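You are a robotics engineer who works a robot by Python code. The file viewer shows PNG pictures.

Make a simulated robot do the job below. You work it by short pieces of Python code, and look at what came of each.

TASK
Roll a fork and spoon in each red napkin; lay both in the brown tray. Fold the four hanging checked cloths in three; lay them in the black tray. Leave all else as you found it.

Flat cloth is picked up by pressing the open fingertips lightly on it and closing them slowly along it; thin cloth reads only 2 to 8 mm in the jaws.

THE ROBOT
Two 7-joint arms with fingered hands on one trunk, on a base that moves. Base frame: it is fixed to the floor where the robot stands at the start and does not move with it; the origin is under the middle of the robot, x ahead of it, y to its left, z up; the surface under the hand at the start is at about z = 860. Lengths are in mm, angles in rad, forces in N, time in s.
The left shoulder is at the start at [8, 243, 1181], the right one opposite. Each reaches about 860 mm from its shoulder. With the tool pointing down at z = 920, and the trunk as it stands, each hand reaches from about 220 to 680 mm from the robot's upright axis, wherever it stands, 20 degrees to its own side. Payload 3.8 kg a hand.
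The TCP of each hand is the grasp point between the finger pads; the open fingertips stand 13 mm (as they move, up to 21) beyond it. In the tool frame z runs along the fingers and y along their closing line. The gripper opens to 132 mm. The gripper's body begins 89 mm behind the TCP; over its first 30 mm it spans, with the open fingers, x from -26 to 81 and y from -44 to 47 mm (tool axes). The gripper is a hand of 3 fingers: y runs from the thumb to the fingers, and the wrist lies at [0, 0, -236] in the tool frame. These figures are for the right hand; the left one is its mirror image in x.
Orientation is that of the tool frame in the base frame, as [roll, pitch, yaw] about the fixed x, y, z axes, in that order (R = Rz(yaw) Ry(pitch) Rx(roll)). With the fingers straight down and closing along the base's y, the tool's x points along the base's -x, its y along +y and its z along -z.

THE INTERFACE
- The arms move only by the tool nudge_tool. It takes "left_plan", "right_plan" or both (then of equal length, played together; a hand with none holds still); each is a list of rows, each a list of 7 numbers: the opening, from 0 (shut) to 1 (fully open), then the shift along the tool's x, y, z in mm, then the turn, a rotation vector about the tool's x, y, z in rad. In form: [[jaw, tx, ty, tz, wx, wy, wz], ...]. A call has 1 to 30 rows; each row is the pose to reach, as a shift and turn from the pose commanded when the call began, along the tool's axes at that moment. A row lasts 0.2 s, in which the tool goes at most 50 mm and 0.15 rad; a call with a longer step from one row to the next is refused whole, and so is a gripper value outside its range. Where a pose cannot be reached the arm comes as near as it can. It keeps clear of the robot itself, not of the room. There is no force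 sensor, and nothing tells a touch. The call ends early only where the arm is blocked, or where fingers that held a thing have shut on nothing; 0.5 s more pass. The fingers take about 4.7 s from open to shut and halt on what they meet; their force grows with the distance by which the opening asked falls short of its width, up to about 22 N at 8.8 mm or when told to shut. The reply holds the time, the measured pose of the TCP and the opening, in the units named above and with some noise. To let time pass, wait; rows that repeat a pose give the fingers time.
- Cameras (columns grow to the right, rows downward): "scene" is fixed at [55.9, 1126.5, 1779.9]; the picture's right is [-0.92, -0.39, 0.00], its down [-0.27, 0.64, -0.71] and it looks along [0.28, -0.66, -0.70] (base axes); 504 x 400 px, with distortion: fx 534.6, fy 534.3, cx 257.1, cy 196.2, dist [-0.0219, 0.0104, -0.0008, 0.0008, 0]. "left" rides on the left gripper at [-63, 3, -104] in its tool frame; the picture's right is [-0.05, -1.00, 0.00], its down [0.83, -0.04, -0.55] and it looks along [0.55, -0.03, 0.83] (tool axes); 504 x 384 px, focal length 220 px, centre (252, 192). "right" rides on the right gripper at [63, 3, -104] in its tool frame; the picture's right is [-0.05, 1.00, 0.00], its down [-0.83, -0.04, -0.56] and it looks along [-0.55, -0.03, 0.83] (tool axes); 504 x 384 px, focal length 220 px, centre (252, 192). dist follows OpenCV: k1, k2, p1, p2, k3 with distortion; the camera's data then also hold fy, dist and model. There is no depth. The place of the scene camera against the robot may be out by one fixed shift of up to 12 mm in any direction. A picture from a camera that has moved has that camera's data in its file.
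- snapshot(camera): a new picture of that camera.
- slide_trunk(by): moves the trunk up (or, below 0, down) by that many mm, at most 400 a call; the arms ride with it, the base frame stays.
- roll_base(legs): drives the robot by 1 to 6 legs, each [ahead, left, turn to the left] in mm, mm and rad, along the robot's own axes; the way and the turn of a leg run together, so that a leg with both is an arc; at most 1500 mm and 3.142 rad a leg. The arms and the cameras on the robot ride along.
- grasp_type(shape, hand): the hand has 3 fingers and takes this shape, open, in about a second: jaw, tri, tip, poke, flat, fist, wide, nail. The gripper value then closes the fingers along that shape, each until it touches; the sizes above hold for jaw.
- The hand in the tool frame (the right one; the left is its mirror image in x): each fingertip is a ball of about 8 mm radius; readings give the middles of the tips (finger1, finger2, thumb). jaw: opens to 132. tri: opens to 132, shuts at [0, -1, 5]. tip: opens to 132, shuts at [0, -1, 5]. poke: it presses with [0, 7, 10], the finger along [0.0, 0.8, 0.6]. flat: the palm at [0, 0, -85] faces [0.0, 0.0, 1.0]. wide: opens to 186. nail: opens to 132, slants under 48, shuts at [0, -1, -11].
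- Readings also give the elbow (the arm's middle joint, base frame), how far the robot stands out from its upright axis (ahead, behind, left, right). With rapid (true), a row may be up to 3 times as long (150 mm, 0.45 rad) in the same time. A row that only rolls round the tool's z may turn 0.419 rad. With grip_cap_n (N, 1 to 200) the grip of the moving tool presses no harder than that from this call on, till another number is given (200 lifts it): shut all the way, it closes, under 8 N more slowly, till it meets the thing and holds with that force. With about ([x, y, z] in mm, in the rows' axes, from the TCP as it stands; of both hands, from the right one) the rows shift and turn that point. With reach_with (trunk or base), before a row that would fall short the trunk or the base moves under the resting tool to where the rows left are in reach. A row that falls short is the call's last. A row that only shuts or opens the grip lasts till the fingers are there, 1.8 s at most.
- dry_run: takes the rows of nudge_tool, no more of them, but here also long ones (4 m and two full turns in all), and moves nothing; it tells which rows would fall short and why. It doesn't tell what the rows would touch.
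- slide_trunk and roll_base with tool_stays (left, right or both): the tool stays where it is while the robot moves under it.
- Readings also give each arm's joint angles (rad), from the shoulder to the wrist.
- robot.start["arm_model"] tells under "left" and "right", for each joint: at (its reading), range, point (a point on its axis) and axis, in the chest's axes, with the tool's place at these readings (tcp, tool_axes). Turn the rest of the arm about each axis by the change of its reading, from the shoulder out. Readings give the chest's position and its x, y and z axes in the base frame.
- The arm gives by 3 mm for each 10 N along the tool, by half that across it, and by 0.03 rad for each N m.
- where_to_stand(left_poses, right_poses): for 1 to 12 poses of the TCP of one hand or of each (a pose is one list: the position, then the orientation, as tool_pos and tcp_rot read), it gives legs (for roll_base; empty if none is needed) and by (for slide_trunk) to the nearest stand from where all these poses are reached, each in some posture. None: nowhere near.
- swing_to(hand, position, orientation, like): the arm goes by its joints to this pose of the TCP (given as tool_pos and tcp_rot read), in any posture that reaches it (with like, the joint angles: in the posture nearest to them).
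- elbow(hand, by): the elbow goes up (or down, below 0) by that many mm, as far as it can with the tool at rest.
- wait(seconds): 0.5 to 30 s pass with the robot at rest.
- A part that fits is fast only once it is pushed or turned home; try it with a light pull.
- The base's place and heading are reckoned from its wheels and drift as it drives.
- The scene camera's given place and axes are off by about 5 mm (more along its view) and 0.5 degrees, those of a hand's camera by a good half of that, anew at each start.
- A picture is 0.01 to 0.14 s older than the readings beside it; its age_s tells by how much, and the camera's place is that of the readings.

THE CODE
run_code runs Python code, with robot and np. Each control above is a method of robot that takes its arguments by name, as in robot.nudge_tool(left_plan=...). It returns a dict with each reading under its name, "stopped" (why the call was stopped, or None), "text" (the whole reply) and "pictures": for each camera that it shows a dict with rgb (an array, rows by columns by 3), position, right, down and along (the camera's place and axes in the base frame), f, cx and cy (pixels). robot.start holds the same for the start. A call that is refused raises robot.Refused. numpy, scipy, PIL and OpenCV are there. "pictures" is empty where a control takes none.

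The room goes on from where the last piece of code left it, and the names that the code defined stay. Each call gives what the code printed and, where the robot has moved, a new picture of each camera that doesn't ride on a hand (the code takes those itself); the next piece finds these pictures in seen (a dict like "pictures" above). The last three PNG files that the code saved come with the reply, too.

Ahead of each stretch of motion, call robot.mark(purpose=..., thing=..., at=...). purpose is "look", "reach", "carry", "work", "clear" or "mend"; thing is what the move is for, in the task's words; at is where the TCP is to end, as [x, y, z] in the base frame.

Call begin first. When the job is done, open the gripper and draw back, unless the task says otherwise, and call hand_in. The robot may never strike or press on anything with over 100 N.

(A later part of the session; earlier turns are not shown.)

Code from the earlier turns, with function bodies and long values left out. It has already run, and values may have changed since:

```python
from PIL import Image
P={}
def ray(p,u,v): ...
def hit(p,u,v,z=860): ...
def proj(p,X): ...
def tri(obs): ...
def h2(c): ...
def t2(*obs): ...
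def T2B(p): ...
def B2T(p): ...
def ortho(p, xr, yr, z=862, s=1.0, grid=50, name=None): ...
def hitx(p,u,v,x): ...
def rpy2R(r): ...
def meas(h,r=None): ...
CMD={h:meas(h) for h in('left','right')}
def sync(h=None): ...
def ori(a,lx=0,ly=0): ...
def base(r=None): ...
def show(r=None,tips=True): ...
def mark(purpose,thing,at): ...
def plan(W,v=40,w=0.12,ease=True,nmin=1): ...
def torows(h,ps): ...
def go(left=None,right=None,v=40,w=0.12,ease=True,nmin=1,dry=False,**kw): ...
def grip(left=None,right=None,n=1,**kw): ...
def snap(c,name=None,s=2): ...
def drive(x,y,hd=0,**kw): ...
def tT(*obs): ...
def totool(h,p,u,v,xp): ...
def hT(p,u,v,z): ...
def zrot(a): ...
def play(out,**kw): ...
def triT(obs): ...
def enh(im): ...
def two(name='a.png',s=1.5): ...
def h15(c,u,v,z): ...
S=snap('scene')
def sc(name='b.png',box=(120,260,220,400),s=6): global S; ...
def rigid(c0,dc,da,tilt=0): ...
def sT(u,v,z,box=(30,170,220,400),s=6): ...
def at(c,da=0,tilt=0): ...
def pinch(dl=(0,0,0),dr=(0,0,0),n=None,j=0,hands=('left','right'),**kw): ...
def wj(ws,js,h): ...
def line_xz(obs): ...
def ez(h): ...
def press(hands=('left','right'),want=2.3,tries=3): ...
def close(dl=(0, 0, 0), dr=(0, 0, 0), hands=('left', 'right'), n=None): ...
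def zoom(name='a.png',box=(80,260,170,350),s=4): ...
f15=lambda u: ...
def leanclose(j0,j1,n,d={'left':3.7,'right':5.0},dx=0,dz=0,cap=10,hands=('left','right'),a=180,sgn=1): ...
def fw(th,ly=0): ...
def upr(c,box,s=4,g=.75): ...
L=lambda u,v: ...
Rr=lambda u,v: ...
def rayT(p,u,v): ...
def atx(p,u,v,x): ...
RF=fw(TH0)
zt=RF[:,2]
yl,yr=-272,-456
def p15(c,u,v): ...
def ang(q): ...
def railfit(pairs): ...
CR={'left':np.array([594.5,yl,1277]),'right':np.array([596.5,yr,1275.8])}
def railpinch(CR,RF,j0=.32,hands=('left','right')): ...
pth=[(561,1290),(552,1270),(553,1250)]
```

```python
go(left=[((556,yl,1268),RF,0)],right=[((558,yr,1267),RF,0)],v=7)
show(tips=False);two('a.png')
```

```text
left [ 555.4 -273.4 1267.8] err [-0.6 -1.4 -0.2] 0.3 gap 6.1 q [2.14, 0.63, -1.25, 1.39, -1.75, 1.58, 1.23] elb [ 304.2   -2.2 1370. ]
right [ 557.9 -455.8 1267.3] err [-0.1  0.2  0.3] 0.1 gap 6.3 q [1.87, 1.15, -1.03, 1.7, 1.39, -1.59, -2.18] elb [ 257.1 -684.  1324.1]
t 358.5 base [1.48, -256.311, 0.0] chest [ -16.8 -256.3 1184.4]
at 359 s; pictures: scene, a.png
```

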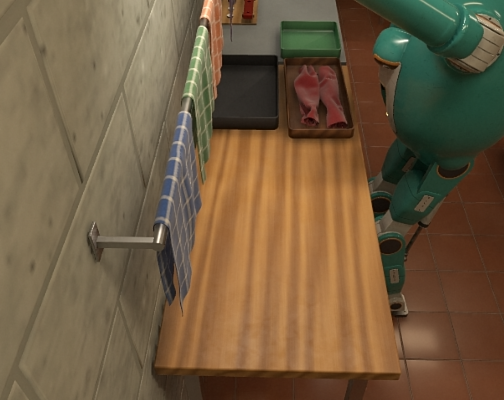

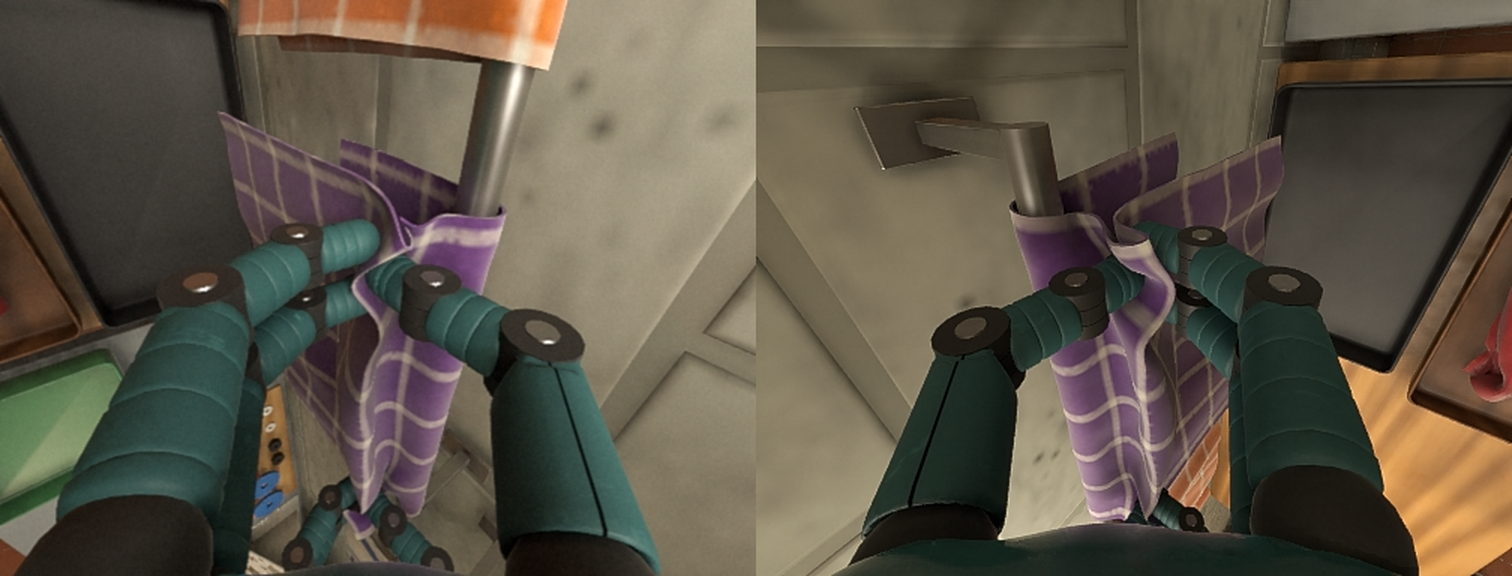

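```python
for x in (600,605,610): print(atx(*p15('left',342,139),x),atx(*p15('right',1175,133),x))
zoom('c.png',(70,250,190,370))
```

```text
[ 600.  -245.7 1180.1] [ 600.  -487.6 1182.2]
[ 605.  -247.2 1172.8] [ 605.  -486.2 1174.8]
[ 610.  -248.7 1165.5] [ 610.  -484.8 1167.4]
at 359 s; pictures: c.png
```

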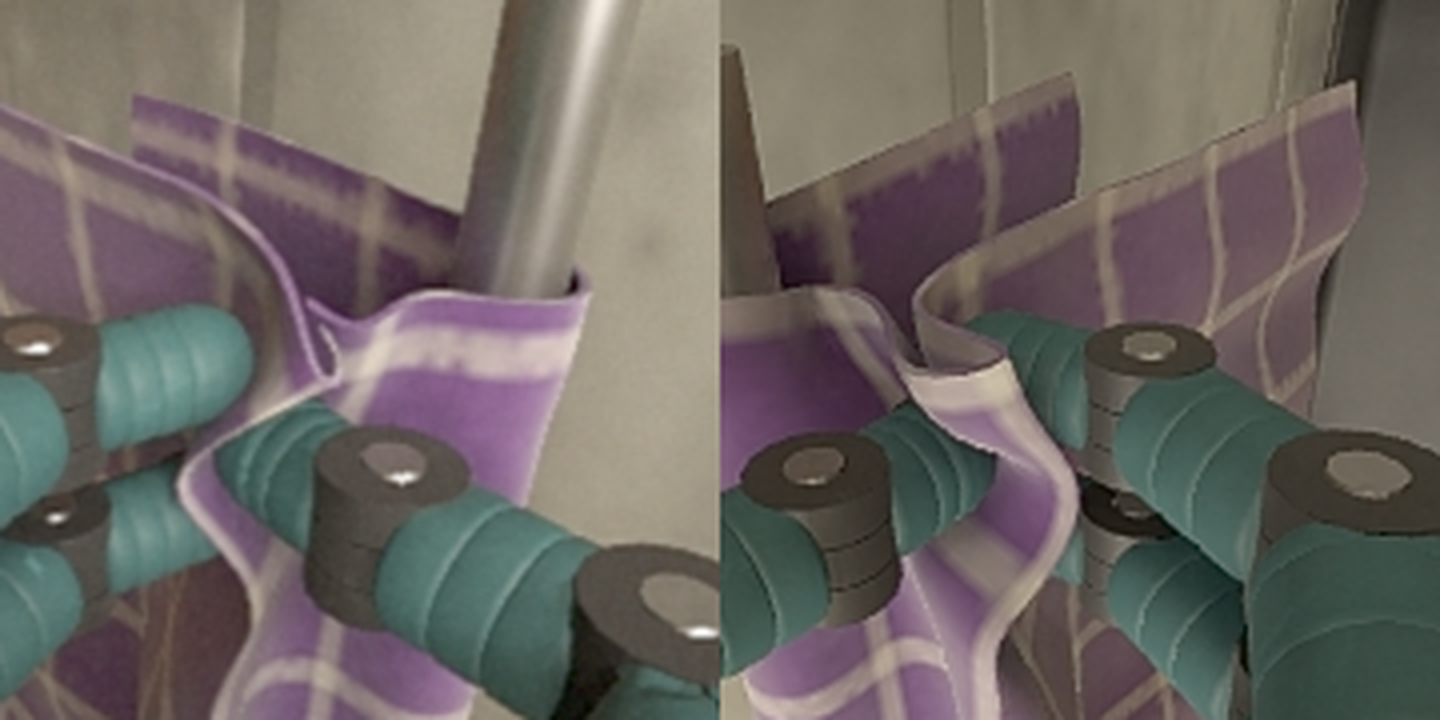

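```python
def regrip_rows(h,CR,R):
    c=CR[h];z=R[:,2];p=CMD[h][0];o=[]
    for d,j in [((-1,0),.04),((-2,-.5),.08),((-3,1),.12),((-4,8),.16),((-2,19),.2),((6,28),.24)]:
        o.append((p+np.array([d[0],0,d[1]]),R,j))
    for s,j in [(30,.28),(19,.3),(10,.3),(5,.3)]: o.append((c-s*z,R,j))
    return o
mark('reach','purple checked cloth',(591,-272,1281))
r=play({'left':regrip_rows('left',CR,RF)});show(tips=False);two('a.png')
```

```text
left [ 590.9 -272.6 1281.5] err [-0.4 -0.6  0.7] 0.3 gap 39.4 q [2.15, 0.57, -1.25, 1.19, -1.76, 1.54, 1.09] elb [ 306.4  -21.3 1369. ]
right [ 557.8 -455.9 1267.6] err [-0.2  0.1  0.6] 0.1 gap 6.3 q [1.87, 1.15, -1.03, 1.7, 1.39, -1.59, -2.18] elb [ 256.  -683.9 1324.2]
t 361.7 base [1.48, -256.311, 0.0] chest [ -16.6 -256.4 1184.3]
at 362 s; pictures: scene, a.png
```

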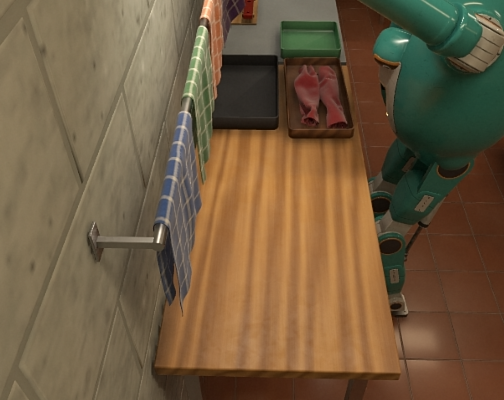

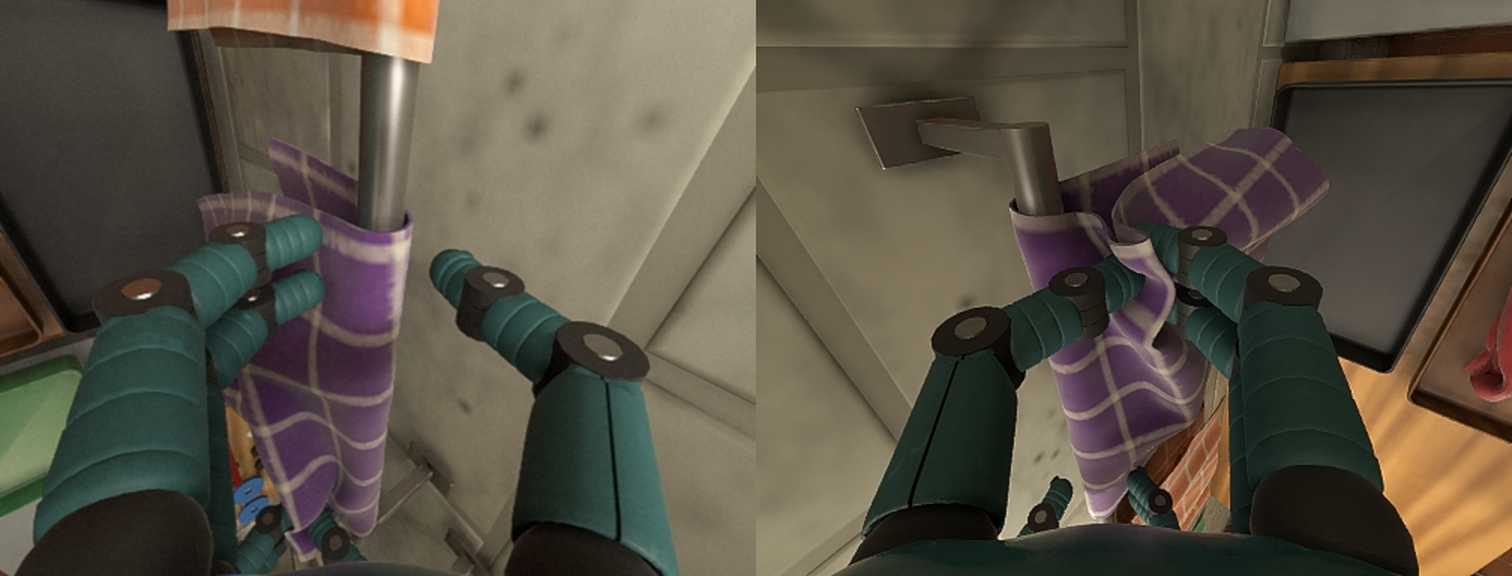

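```python
for x in (600,605,610): print(atx(*p15('left',272,138),x),atx(*p15('right',1178,141),x))
print(atx(*p15('left',385,232),589))
```

```text
[ 600.  -243.5 1182.3] [ 600.  -483.  1179.1]
[ 605.  -245.6 1171. ] [ 605.  -481.4 1171.6]
[ 610.  -247.7 1159.7] [ 610.  -479.8 1164.1]
[ 589.  -254.6 1285.2]
at 362 s; pictures: none, as the robot has not moved
```

```python
CR['left'][1]=yl=-274
rr=regrip_rows('right',CR,RF)
rr+=[(CR['right']-5*zt,RF,j) for j in(.26,.22,.18,.14)]
ll=[(CR['left']-5*zt,RF,j) for j in [.26,.22,.18,.14]+[.13]*10]
for s,j in [(1,.1),(3,.06),(6,.03),(8.5,0),(11,0),(13,0),(15,0),(17,0),(19,0),(21,0),(24,0)]:
    rr.append((CR['right']-(5+s)*zt,RF,j));ll.append((CR['left']-(5+s)*zt,RF,j))
mark('work','purple checked cloth',(577,-364,1299))
r=play({'left':ll,'right':rr});show(tips=False);two('a.png')
```

```text
left [ 575.1 -275.4 1299. ] err [-0.7 -1.4 -0.2] 0.2 gap 4.5 q [2.18, 0.57, -1.24, 1.21, -1.74, 1.58, 1.1] elb [ 300.5  -22.2 1379. ]
right [ 577.  -455.3 1299.1] err [-0.8  0.7  1.1] 0.1 gap 4.9 q [1.92, 1.09, -1.02, 1.54, 1.39, -1.62, -2.27] elb [ 266.2 -664.  1334.9]
t 368.8 base [1.573, -256.348, 0.0] chest [ -16.9 -256.3 1184.2]
at 369 s; pictures: scene, a.png
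```

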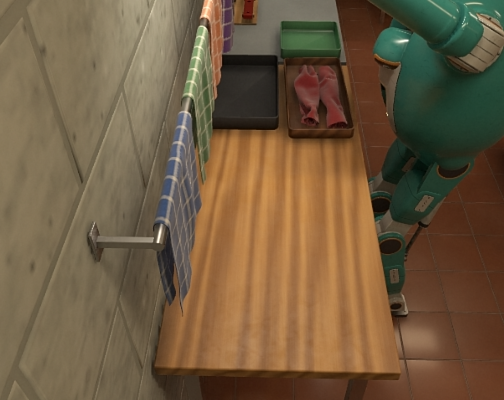

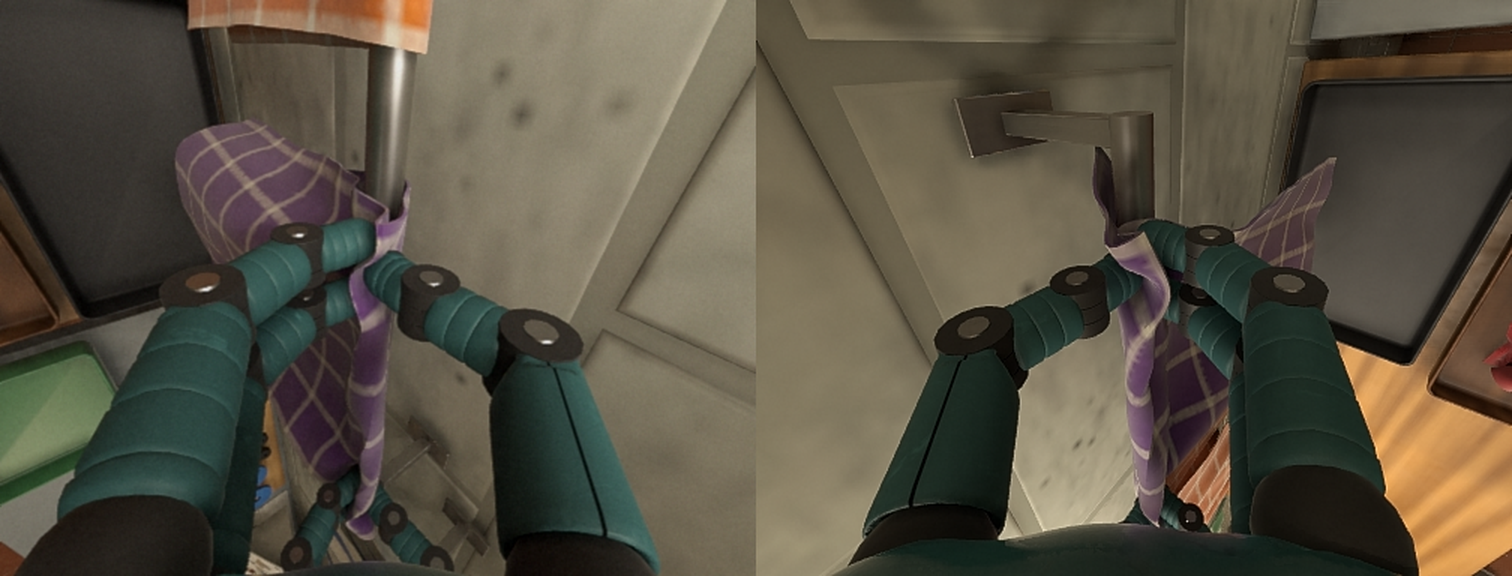

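```python
zoom('c.png',(60,360,90,400),2);sc('b.png',(0,110,180,290),8)
```

```text
at 370 s; pictures: c.png, b.png
```

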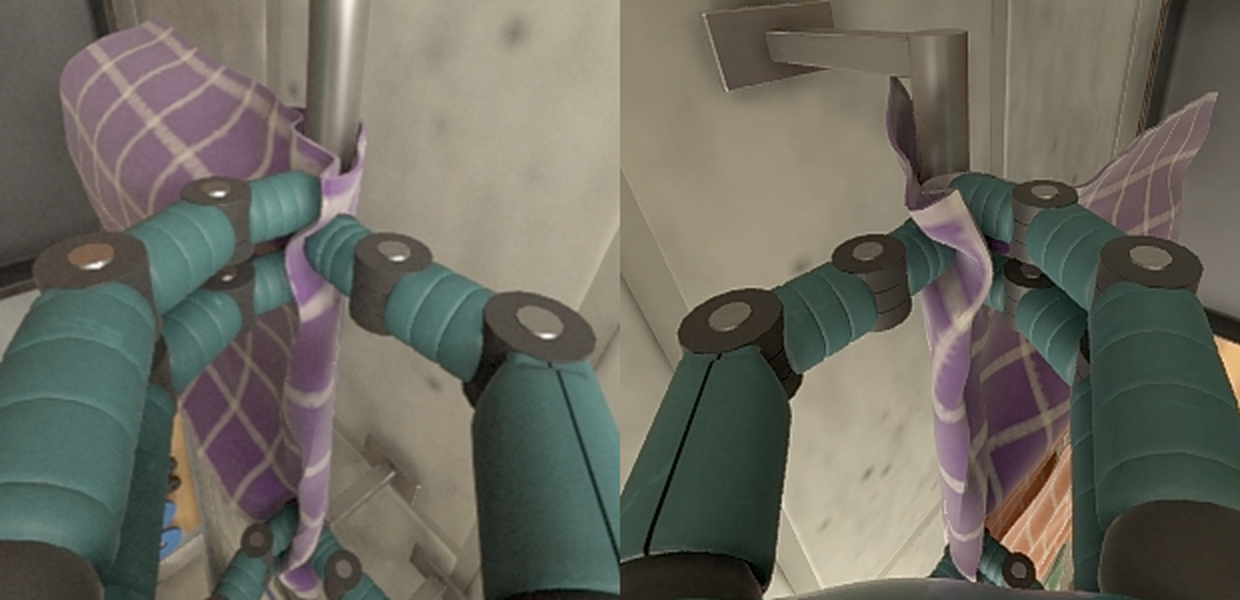

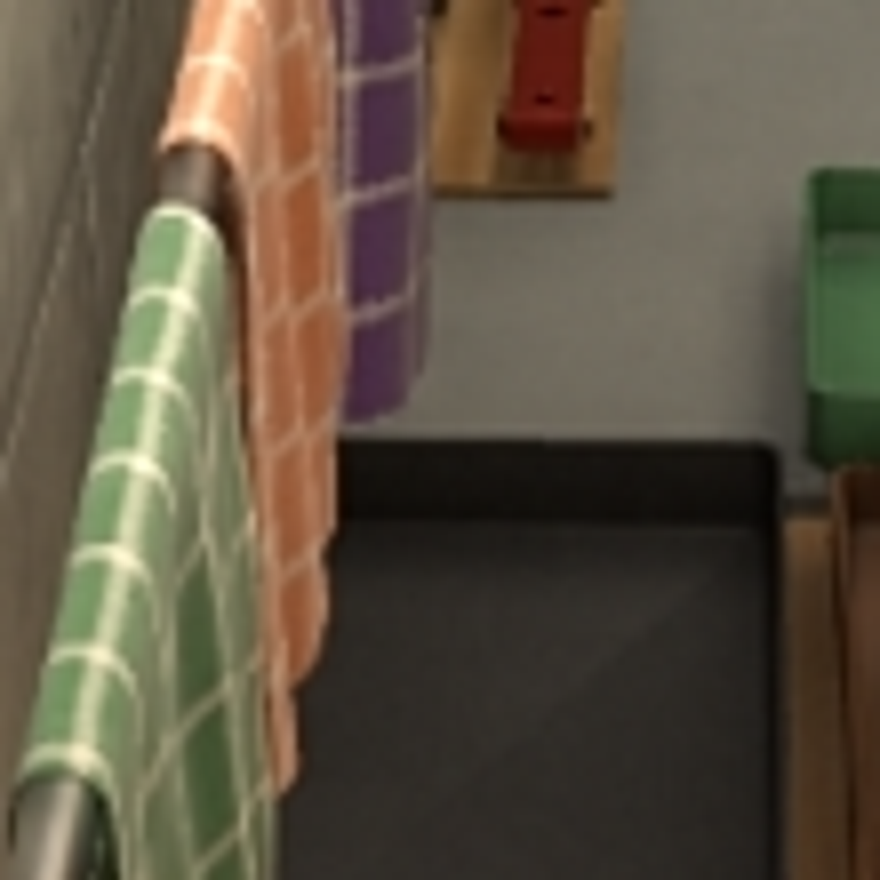

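```python
mark('carry','purple checked cloth',(545,-327,1170))
pth=[(545,1335,-270,-457,40),(480,1345,-262,-452,42),(460,1290,-245,-436,40),(500,1205,-233,-424,35),(535,1170,-232,-423,32)]
go(left=[((x,a,z),fw(t),0) for x,z,a,b,t in pth],right=[((x,b,z+2),fw(t),0) for x,z,a,b,t in pth],v=[20,22,26,26,18])
show(tips=False);two('a.png');sc('b.png',(0,140,180,320),6)
```

```text
left [ 533.9 -234.  1171.1] err [-1.1 -2.   1.1] 0.5 gap 3.8 q [1.98, 0.75, -1.27, 1.64, -1.73, 1.54, 1.32] elb [ 316.6   49.  1328.9]
right [ 534.5 -422.4 1173.6] err [-0.5  0.6  1.6] 0.3 gap 4.5 q [1.76, 1.1, -1.09, 1.83, 1.4, -1.57, -2.02] elb [ 273.6 -677.6 1295. ]
t 373.7 base [1.48, -256.311, 0.0] chest [ -16.7 -256.5 1184.3]
at 375 s; pictures: scene, a.png, b.png
```

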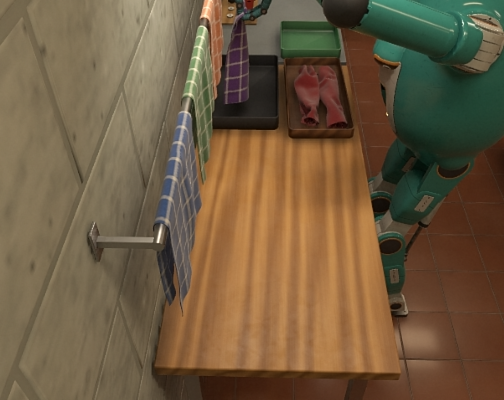

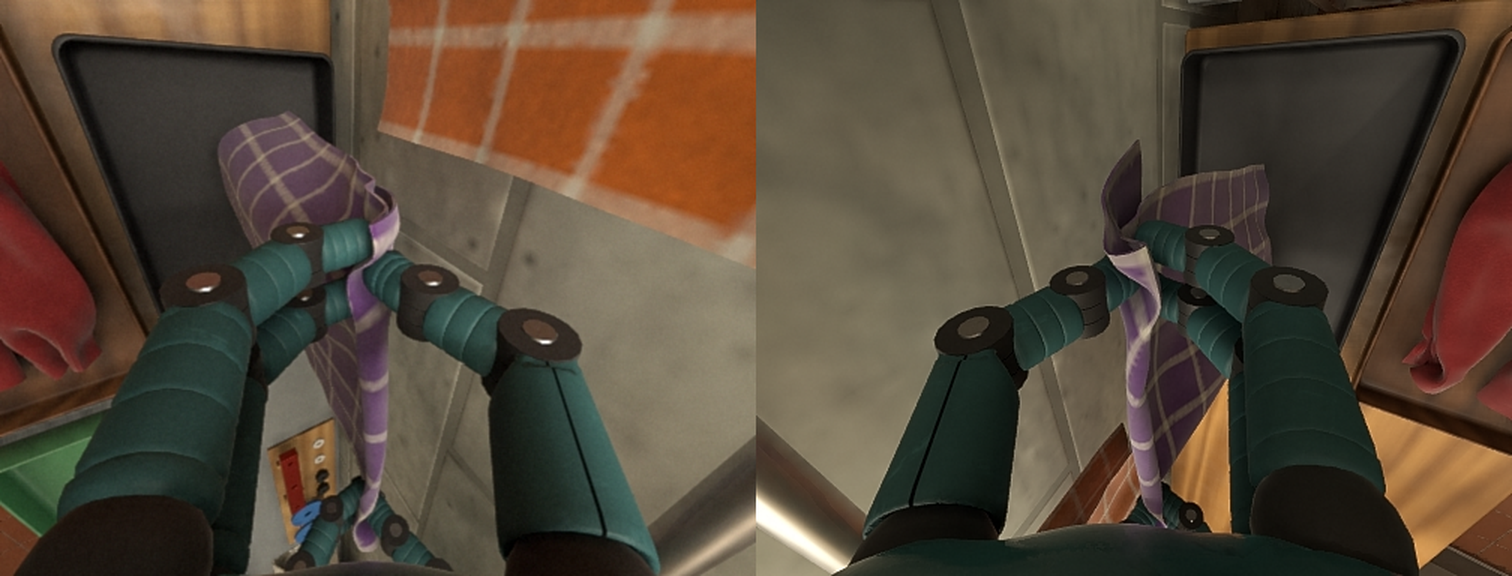

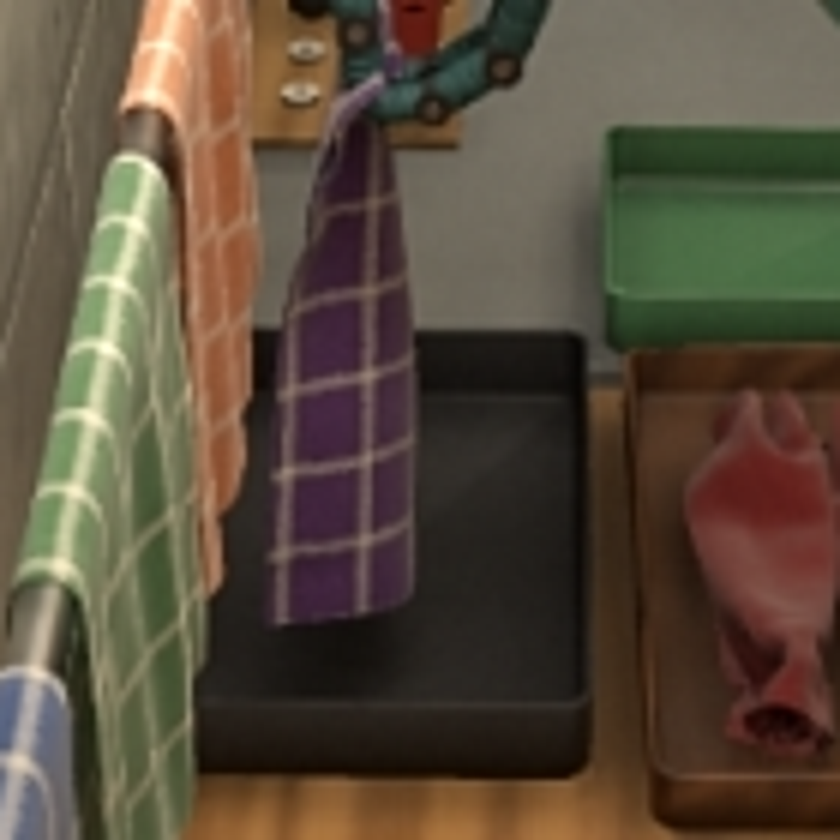

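```python
print(triT([p15('left',290,112),(S,180+272/6,627/6)]),triT([p15('left',220,160),(S,180+413/6,598/6)]))
for z in(905,920): print(z,h15('right',1264,165,z),h15('right',1272,255,z),h15('left',290,112,z),h15('left',220,160,z),h15('left',250,240,z),h15('right',1232,375,z))
print('short',[ (x,atx(*p15('right',1139,139),x)) for x in (550,570,590,610)])
for c,u,v in [('left',52,35),('left',332,55),('left',160,300),('right',1183,55),('right',1467,32),('right',1350,330)]: print(c,u,v,h15(c,u,v,902))
zoom('c.png',(60,300,130,370),3)
```

```text
(array([ 588.9, -209.8,  922. ]), [4.2, 4.2]) (array([ 523.9, -249.8,  910.7]), [2.7, 2.7])
905 [ 554.7 -396.6  905. ] [ 530.7 -301.3  905. ] [ 599.3 -212.6  905. ] [ 527.4 -251.3  905. ] [ 540.7 -336.6  905. ] [552.6 -92.2 905. ]
920 [ 551.4 -400.3  920. ] [ 528.4 -309.1  920. ] [ 594.  -210.8  920. ] [ 525.2 -247.9  920. ] [ 537.9 -329.6  920. ] [ 549.4 -108.8  920. ]
short [(550, array([ 550. , -461.8, 1144.2])), (570, array([ 570. , -455.4, 1112.2])), (590, array([ 590. , -449. , 1080.3])), (610, array([ 610. , -442.6, 1048.4]))]
left 52 35 [ 440.  -164.3  902. ]
left 332 55 [ 647.4 -164.8  902. ]
left 160 300 [ 441.3 -385.2  902. ]
right 1183 55 [ 647.3 -491.3  902. ]
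right 1467 32 [ 437.8 -492.1  902. ]
right 1350 330 [ 435.3 -228.5  902. ]
at 377 s; pictures: c.png
```

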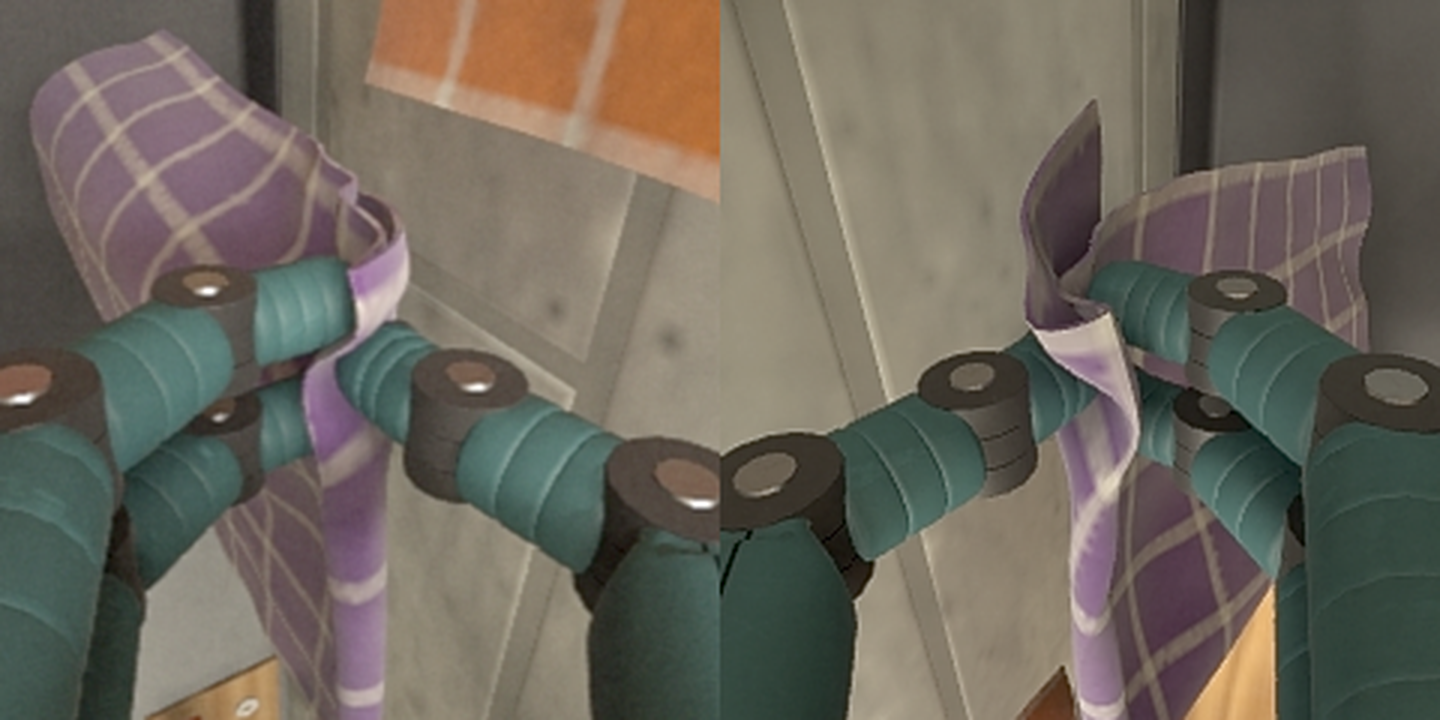

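```python
from scipy.optimize import least_squares
pts=[(1215,172),(1257,163),(1290,157),(1320,152),(1345,148),(1366,146)]
rays=[rayT(P['right'],130+(u-720+.5)/3-.5,60+(v+.5)/3-.5) for u,v in pts]
def res(x):
    p=x[:3];d=x[3:]/np.linalg.norm(x[3:]);r=[]
    for i,(o,w) in enumerate(rays):
        q=p+d*38.7*i-o;r+=list(np.cross(q,w))
    return r
s=least_squares(res,[550,-420,1100,0,.1,-1]);p=s.x[:3];d=s.x[3:]/np.linalg.norm(s.x[3:]);print(p,d,p+d*38.7*5,s.cost)
Image.fromarray(upr('right',(80,200,215,350),8,.6)).save('a.png');Image.fromarray(upr('left',(65,370,135,290),3,.6)).save('b.png')
```

```text
[ 582.6 -409.8 1005.3] [-0.1  0.2 -1. ] [ 563.5 -378.5  815.3] 0.6648132515385746
at 377 s; pictures: a.png, b.png
```

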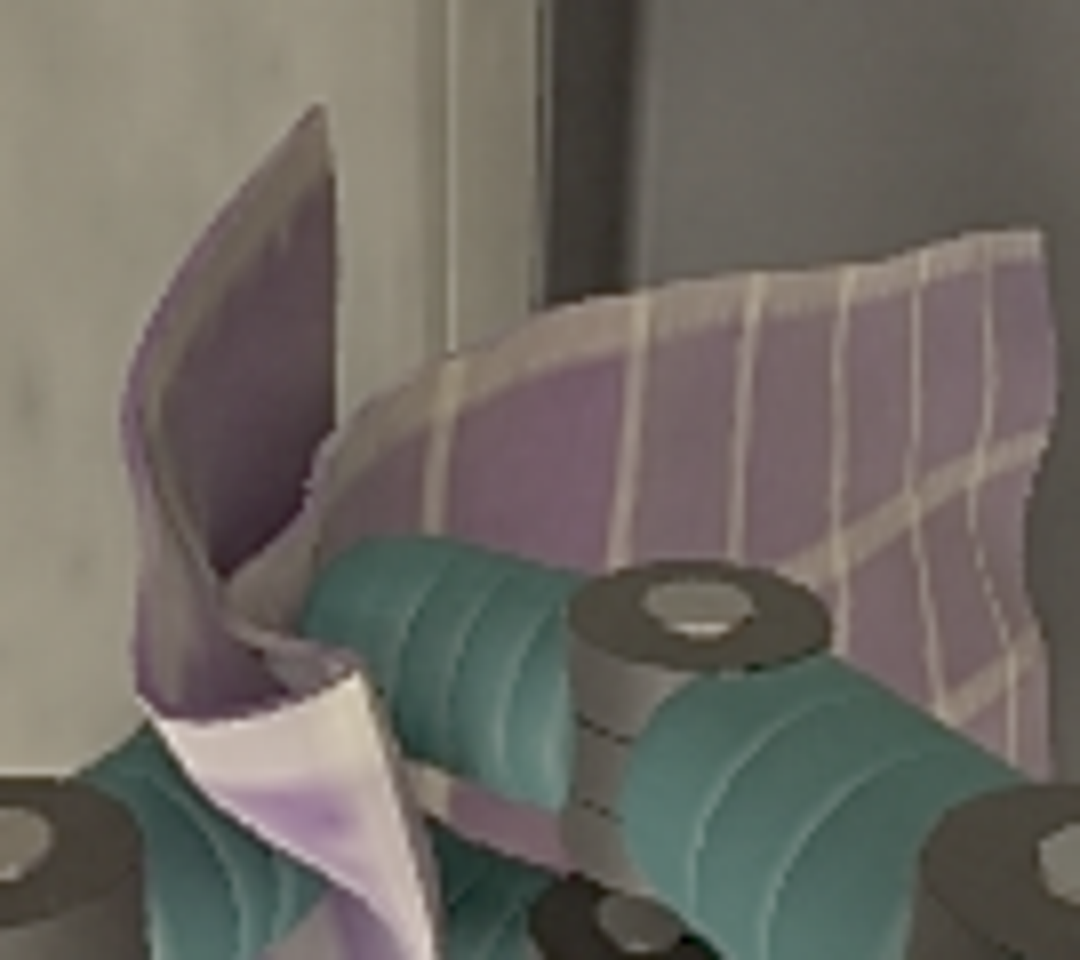

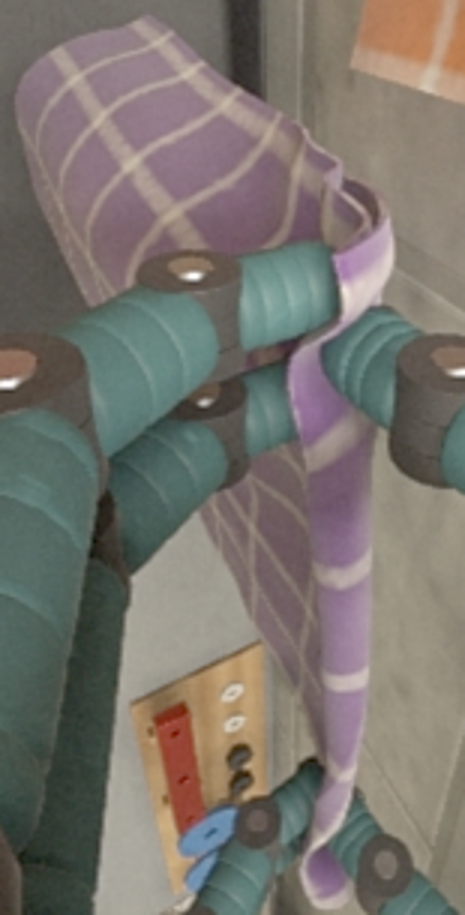

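```python
def pair(x,yc,z,t,dy=184,dz=48): return ((x,yc+dy/2,z),fw(t),0),((x,yc-dy/2,z+dz),fw(t),0)
ws=[pair(470,-290,1190,28,186,30),pair(380,-130,1195,18),pair(310,0,1165,10),pair(296,10,1135,8)]
ws2=[pair(330,10,1105,10),pair(400,10,1045,16),pair(480,10,968,25),pair(545,10,905,33)]
r=go(left=[w[0] for w in ws+ws2],right=[w[1] for w in ws+ws2],dry=True)
```

```text
22 rows; every row is in reach
left fingertips at the last pose, as now bent (base frame): [[460.0, 301.0, 897.0], [469.0, 279.0, 897.0], [473.0, 293.0, 906.0]]
right fingertips at the last pose, as now bent (base frame): [[533.0, 108.0, 943.0], [526.0, 131.0, 944.0], [537.0, 123.0, 955.0]]
at 377 s; pictures: scene
```

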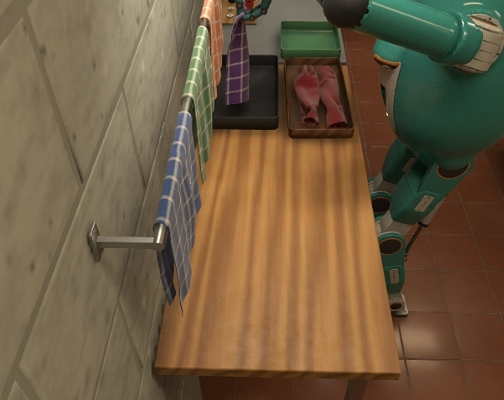

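```python
mark('mend','purple checked cloth',(296,10,1160))
go(left=[w[0] for w in ws],right=[w[1] for w in ws],v=[24,30,30,16])
show(tips=False);two('a.png');sc('b.png',(0,240,200,400),4)
```

```text
left [ 296.5  101.3 1134.7] err [ 0.5 -0.7 -0.3] 0.4 gap 3.8 q [1.66, 1.97, -1.07, 2.27, -1.12, 1.62, 0.74] elb [  34.7  285.2 1309.1]
right [ 296.3  -81.7 1183.5] err [0.3 0.3 0.5] 0.4 gap 4.3 q [2.29, 0.23, -1.19, 1.38, 1.96, -1.68, -1.44] elb [ 277.4 -377.2 1377. ]
t 381.4 base [1.48, -256.311, 0.0] chest [ -15.9 -256.6 1183.8]
at 382 s; pictures: scene, a.png, b.png
```

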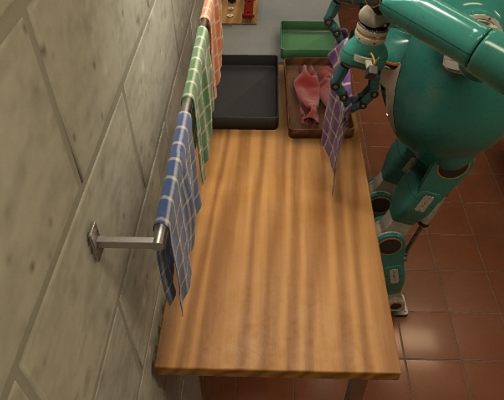

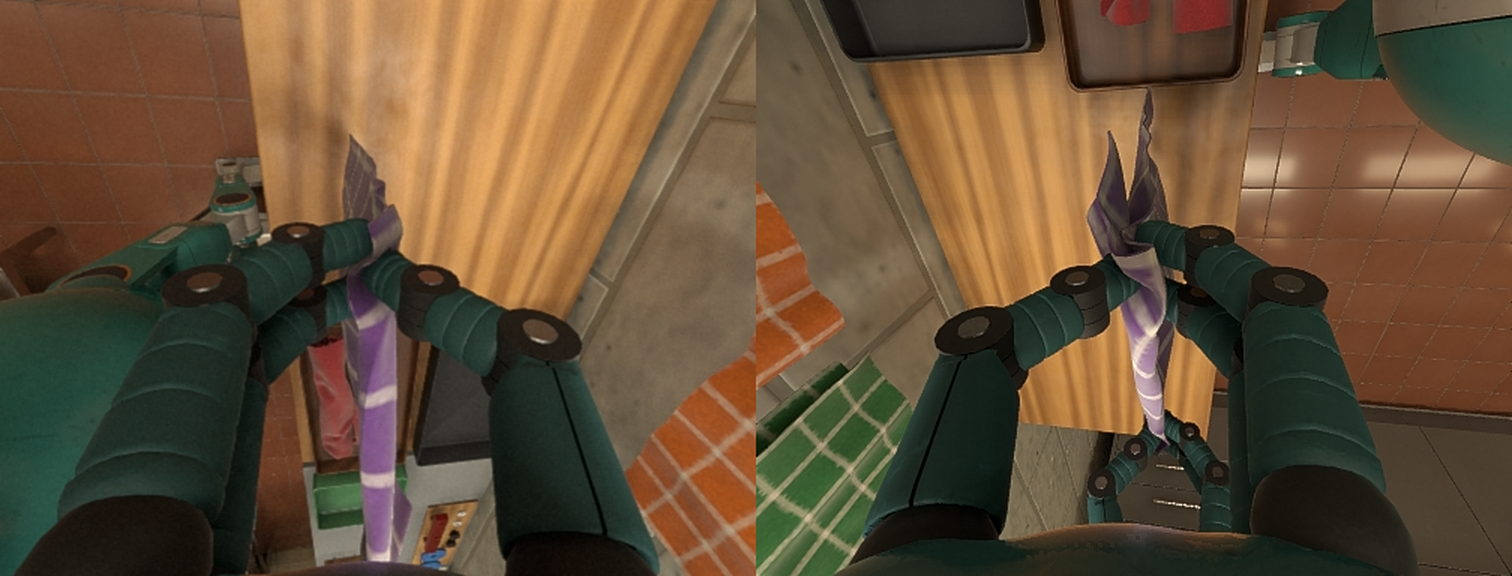

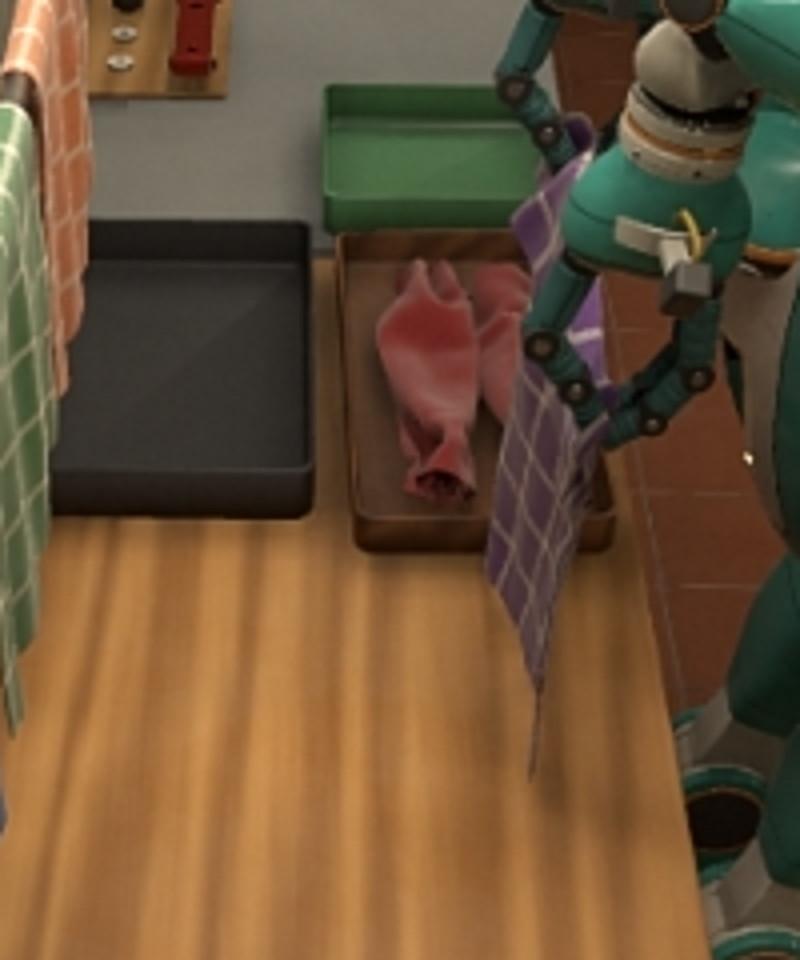

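```python
print(triT([p15('left',350,133),(S,200+532/4,778/4)]),triT([p15('right',1148,87),(S,200+486/4,565/4)]))
ws2=[pair(312,10,1110,9),pair(345,10,1085,12),pair(400,10,1040,16),pair(480,10,963,25),pair(540,10,903,32)]
go(left=[w[0] for w in ws2],right=[w[1] for w in ws2],v=[14,18,24,24,20])
show(tips=False);two('a.png');sc('b.png',(60,260,190,390),4)
```

```text
(array([305.2, 108.2, 886.8]), [1.1, 1.1]) (array([ 322.4, -124.2,  865. ]), [4.3, 4.3])
left [537.8  99.8 902.2] err [-2.2 -2.2 -0.8] 0.4 gap 3.6 q [1.24, 1.43, -1.4, 1.87, -2.08, 0.83, 0.99] elb [ 185.5  262.4 1210. ]
right [538.2 -81.8 951.5] err [-1.8  0.2  0.5] 0.3 gap 4.3 q [1.91, 0.03, -1.66, 1.04, 1.31, -1.19, -1.61] elb [ 316.1 -352.7 1230.8]
t 387.6 base [1.48, -256.311, 0.0] chest [ -17.1 -256.3 1184.5]
at 388 s; pictures: scene, a.png, b.png
```

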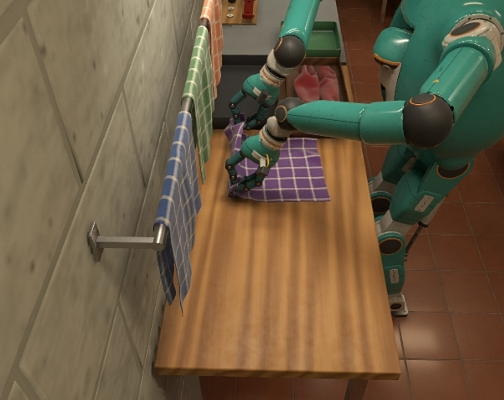

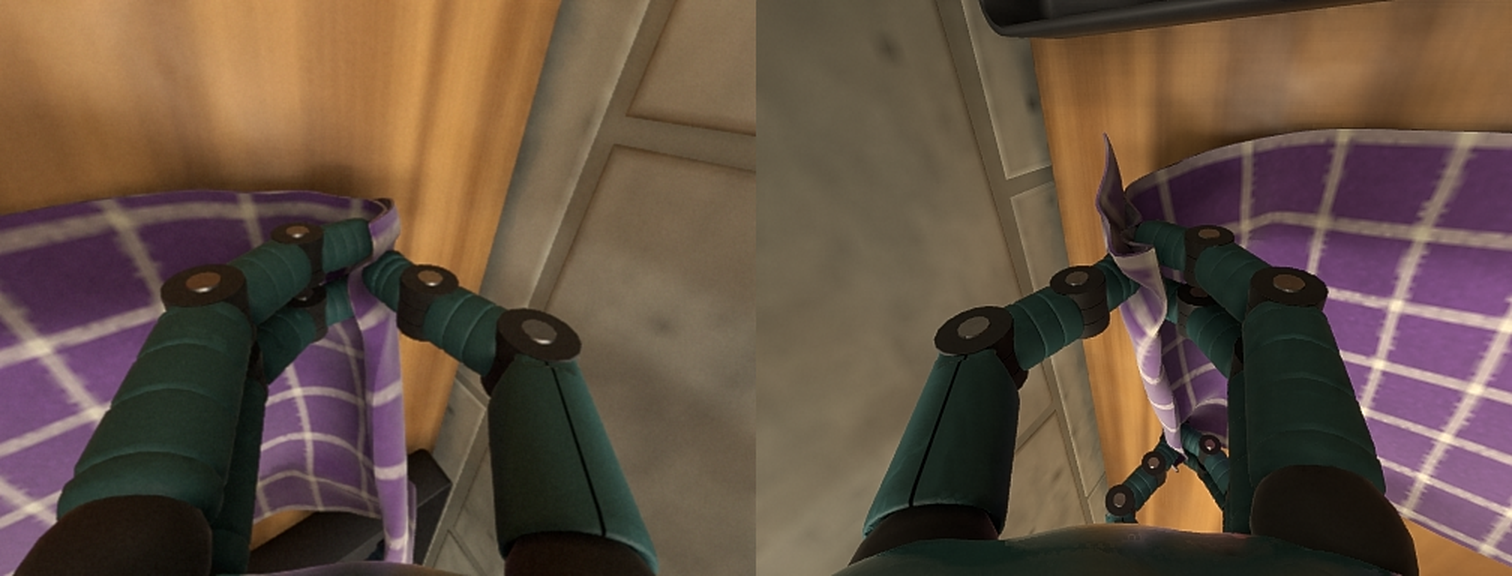

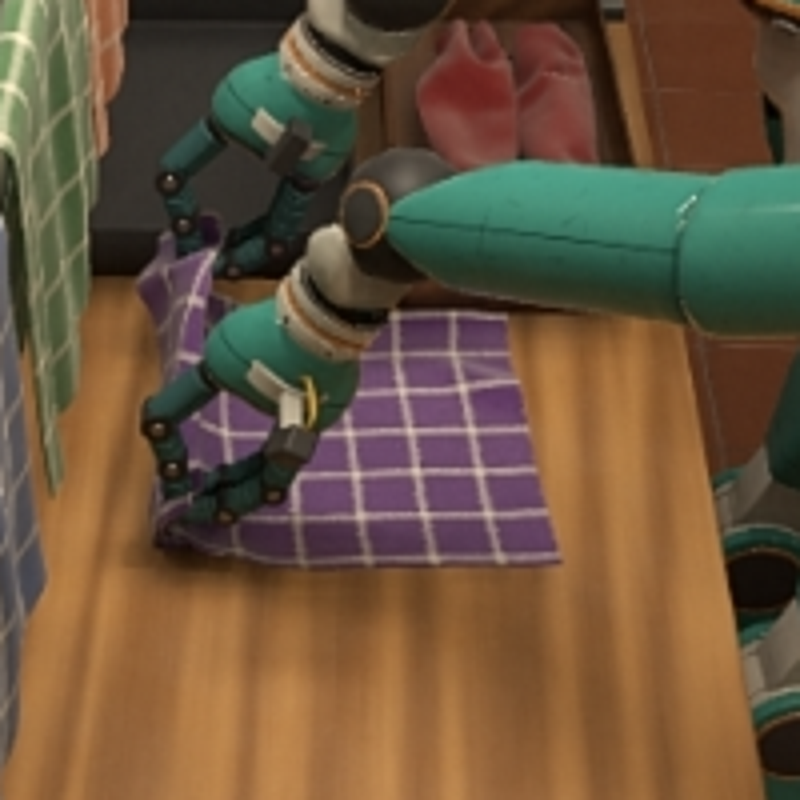

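```python
cl=B2T(hit(S,190+561/4,60+562/4,862));cr=B2T(hit(S,190+507/4,60+315/4,862));print(cl,cr)
mark('mend','purple checked cloth',(335,0,915))
o={'left':[],'right':[]}
for i,(dx,dzl,dzr,j) in enumerate([(2,-2,-8,.04),(5,-3,-16,.09),(8,-1,-20,.13),(10,5,-18,.18),(8,18,-8,.22)]):
    o['left'].append((np.array([540+dx,102,903+dzl]),fw(32),j));o['right'].append((np.array([540+dx,-82,951+dzr]),fw(32),j))
play(o)
RP=ori(180,.6)
go(left=[((500,98,962),fw(24),.3),((390,88,950),fw(8),.36),((338,82,915),RP,.38)],right=[((500,-86,972),fw(24),.3),((390,-84,958),fw(8),.36),((338,-80,925),RP,.38)],v=[25,30,20])
show(tips=False);two('a.png')
a=ortho(P['left'],(260,620),(-180,160),z=862,s=2);b=ortho(P['right'],(260,620),(-180,160),z=862,s=2)
Image.fromarray(np.hstack([a,b])).save('b.png')
```

```text
[310.1 103.4 862. ] [ 330.3 -137.2  862. ]
left [336.4  81.1 915.3] err [-1.6 -0.9  0.3] 0.3 gap 47.7 q [1.35, 1.62, -1.46, 2.21, -1.56, 1.22, 0.88] elb [ 138.2  278.9 1254. ]
right [336.  -79.9 926.4] err [-2.   0.1  1.4] 0.4 gap 47.5 q [1.83, 0.08, -1.47, 1.36, 1.69, -1.37, -1.51] elb [ 325.2 -373.4 1218.9]
t 392.3 base [1.48, -256.311, 0.0] chest [ -17.4 -256.2 1184.7]
at 392 s; pictures: scene, a.png, b.png
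```

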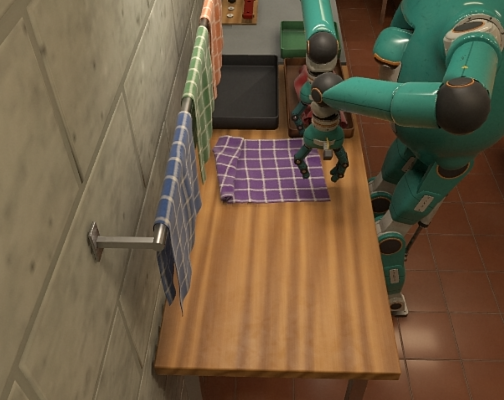

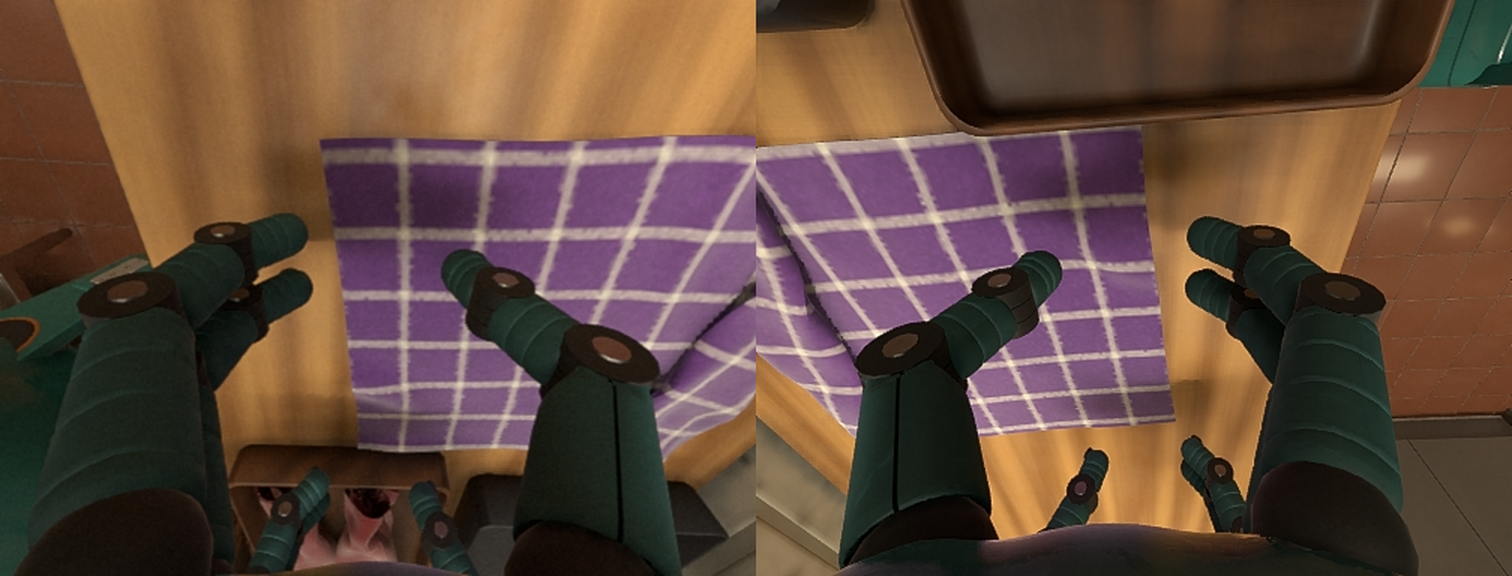

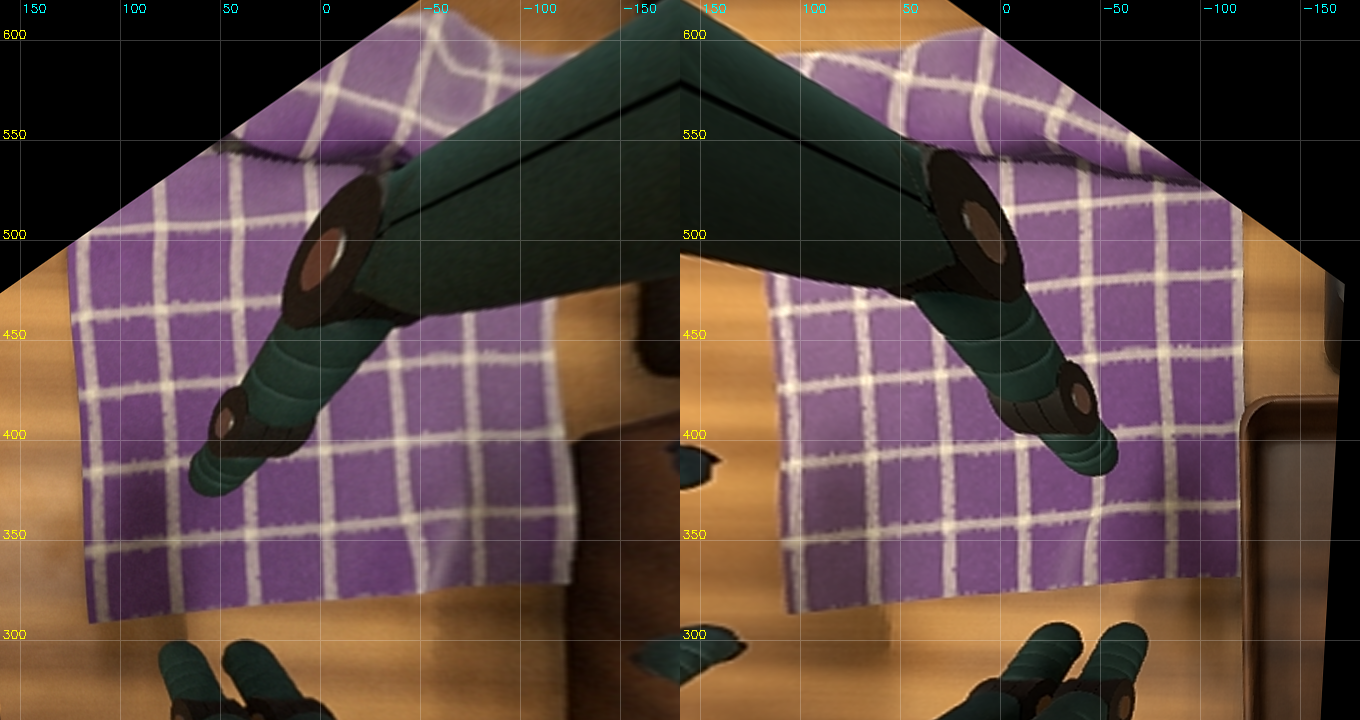

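```python
sync();RP=zrot(5.5)@ori(180,.6)
mark('reach','purple checked cloth',(344,0,873))
go(left=[((335,89,890),RP,.34),((335,89,877),RP,.33)],right=[((353,-86,897),RP,.34),((354,-86,882),RP,.33)],v=10)
b0={h:ez(h) for h in CMD};print(b0)
go(left=[((335,89,868.5-b0['left']),RP,.33)],right=[((354,-86,873-b0['right']),RP,.33)],v=4)
print({h:(ez(h)-b0[h],meas(h)[0]) for h in CMD});zoom()
```

```text
{'left': np.float64(0.5), 'right': np.float64(-0.10000000000002274)}
{'left': (np.float64(2.5), array([335.3,  88.9, 871. ])), 'right': (np.float64(1.7000000000000455), array([354.1, -85.5, 874.7]))}
at 395 s; pictures: scene, a.png
```

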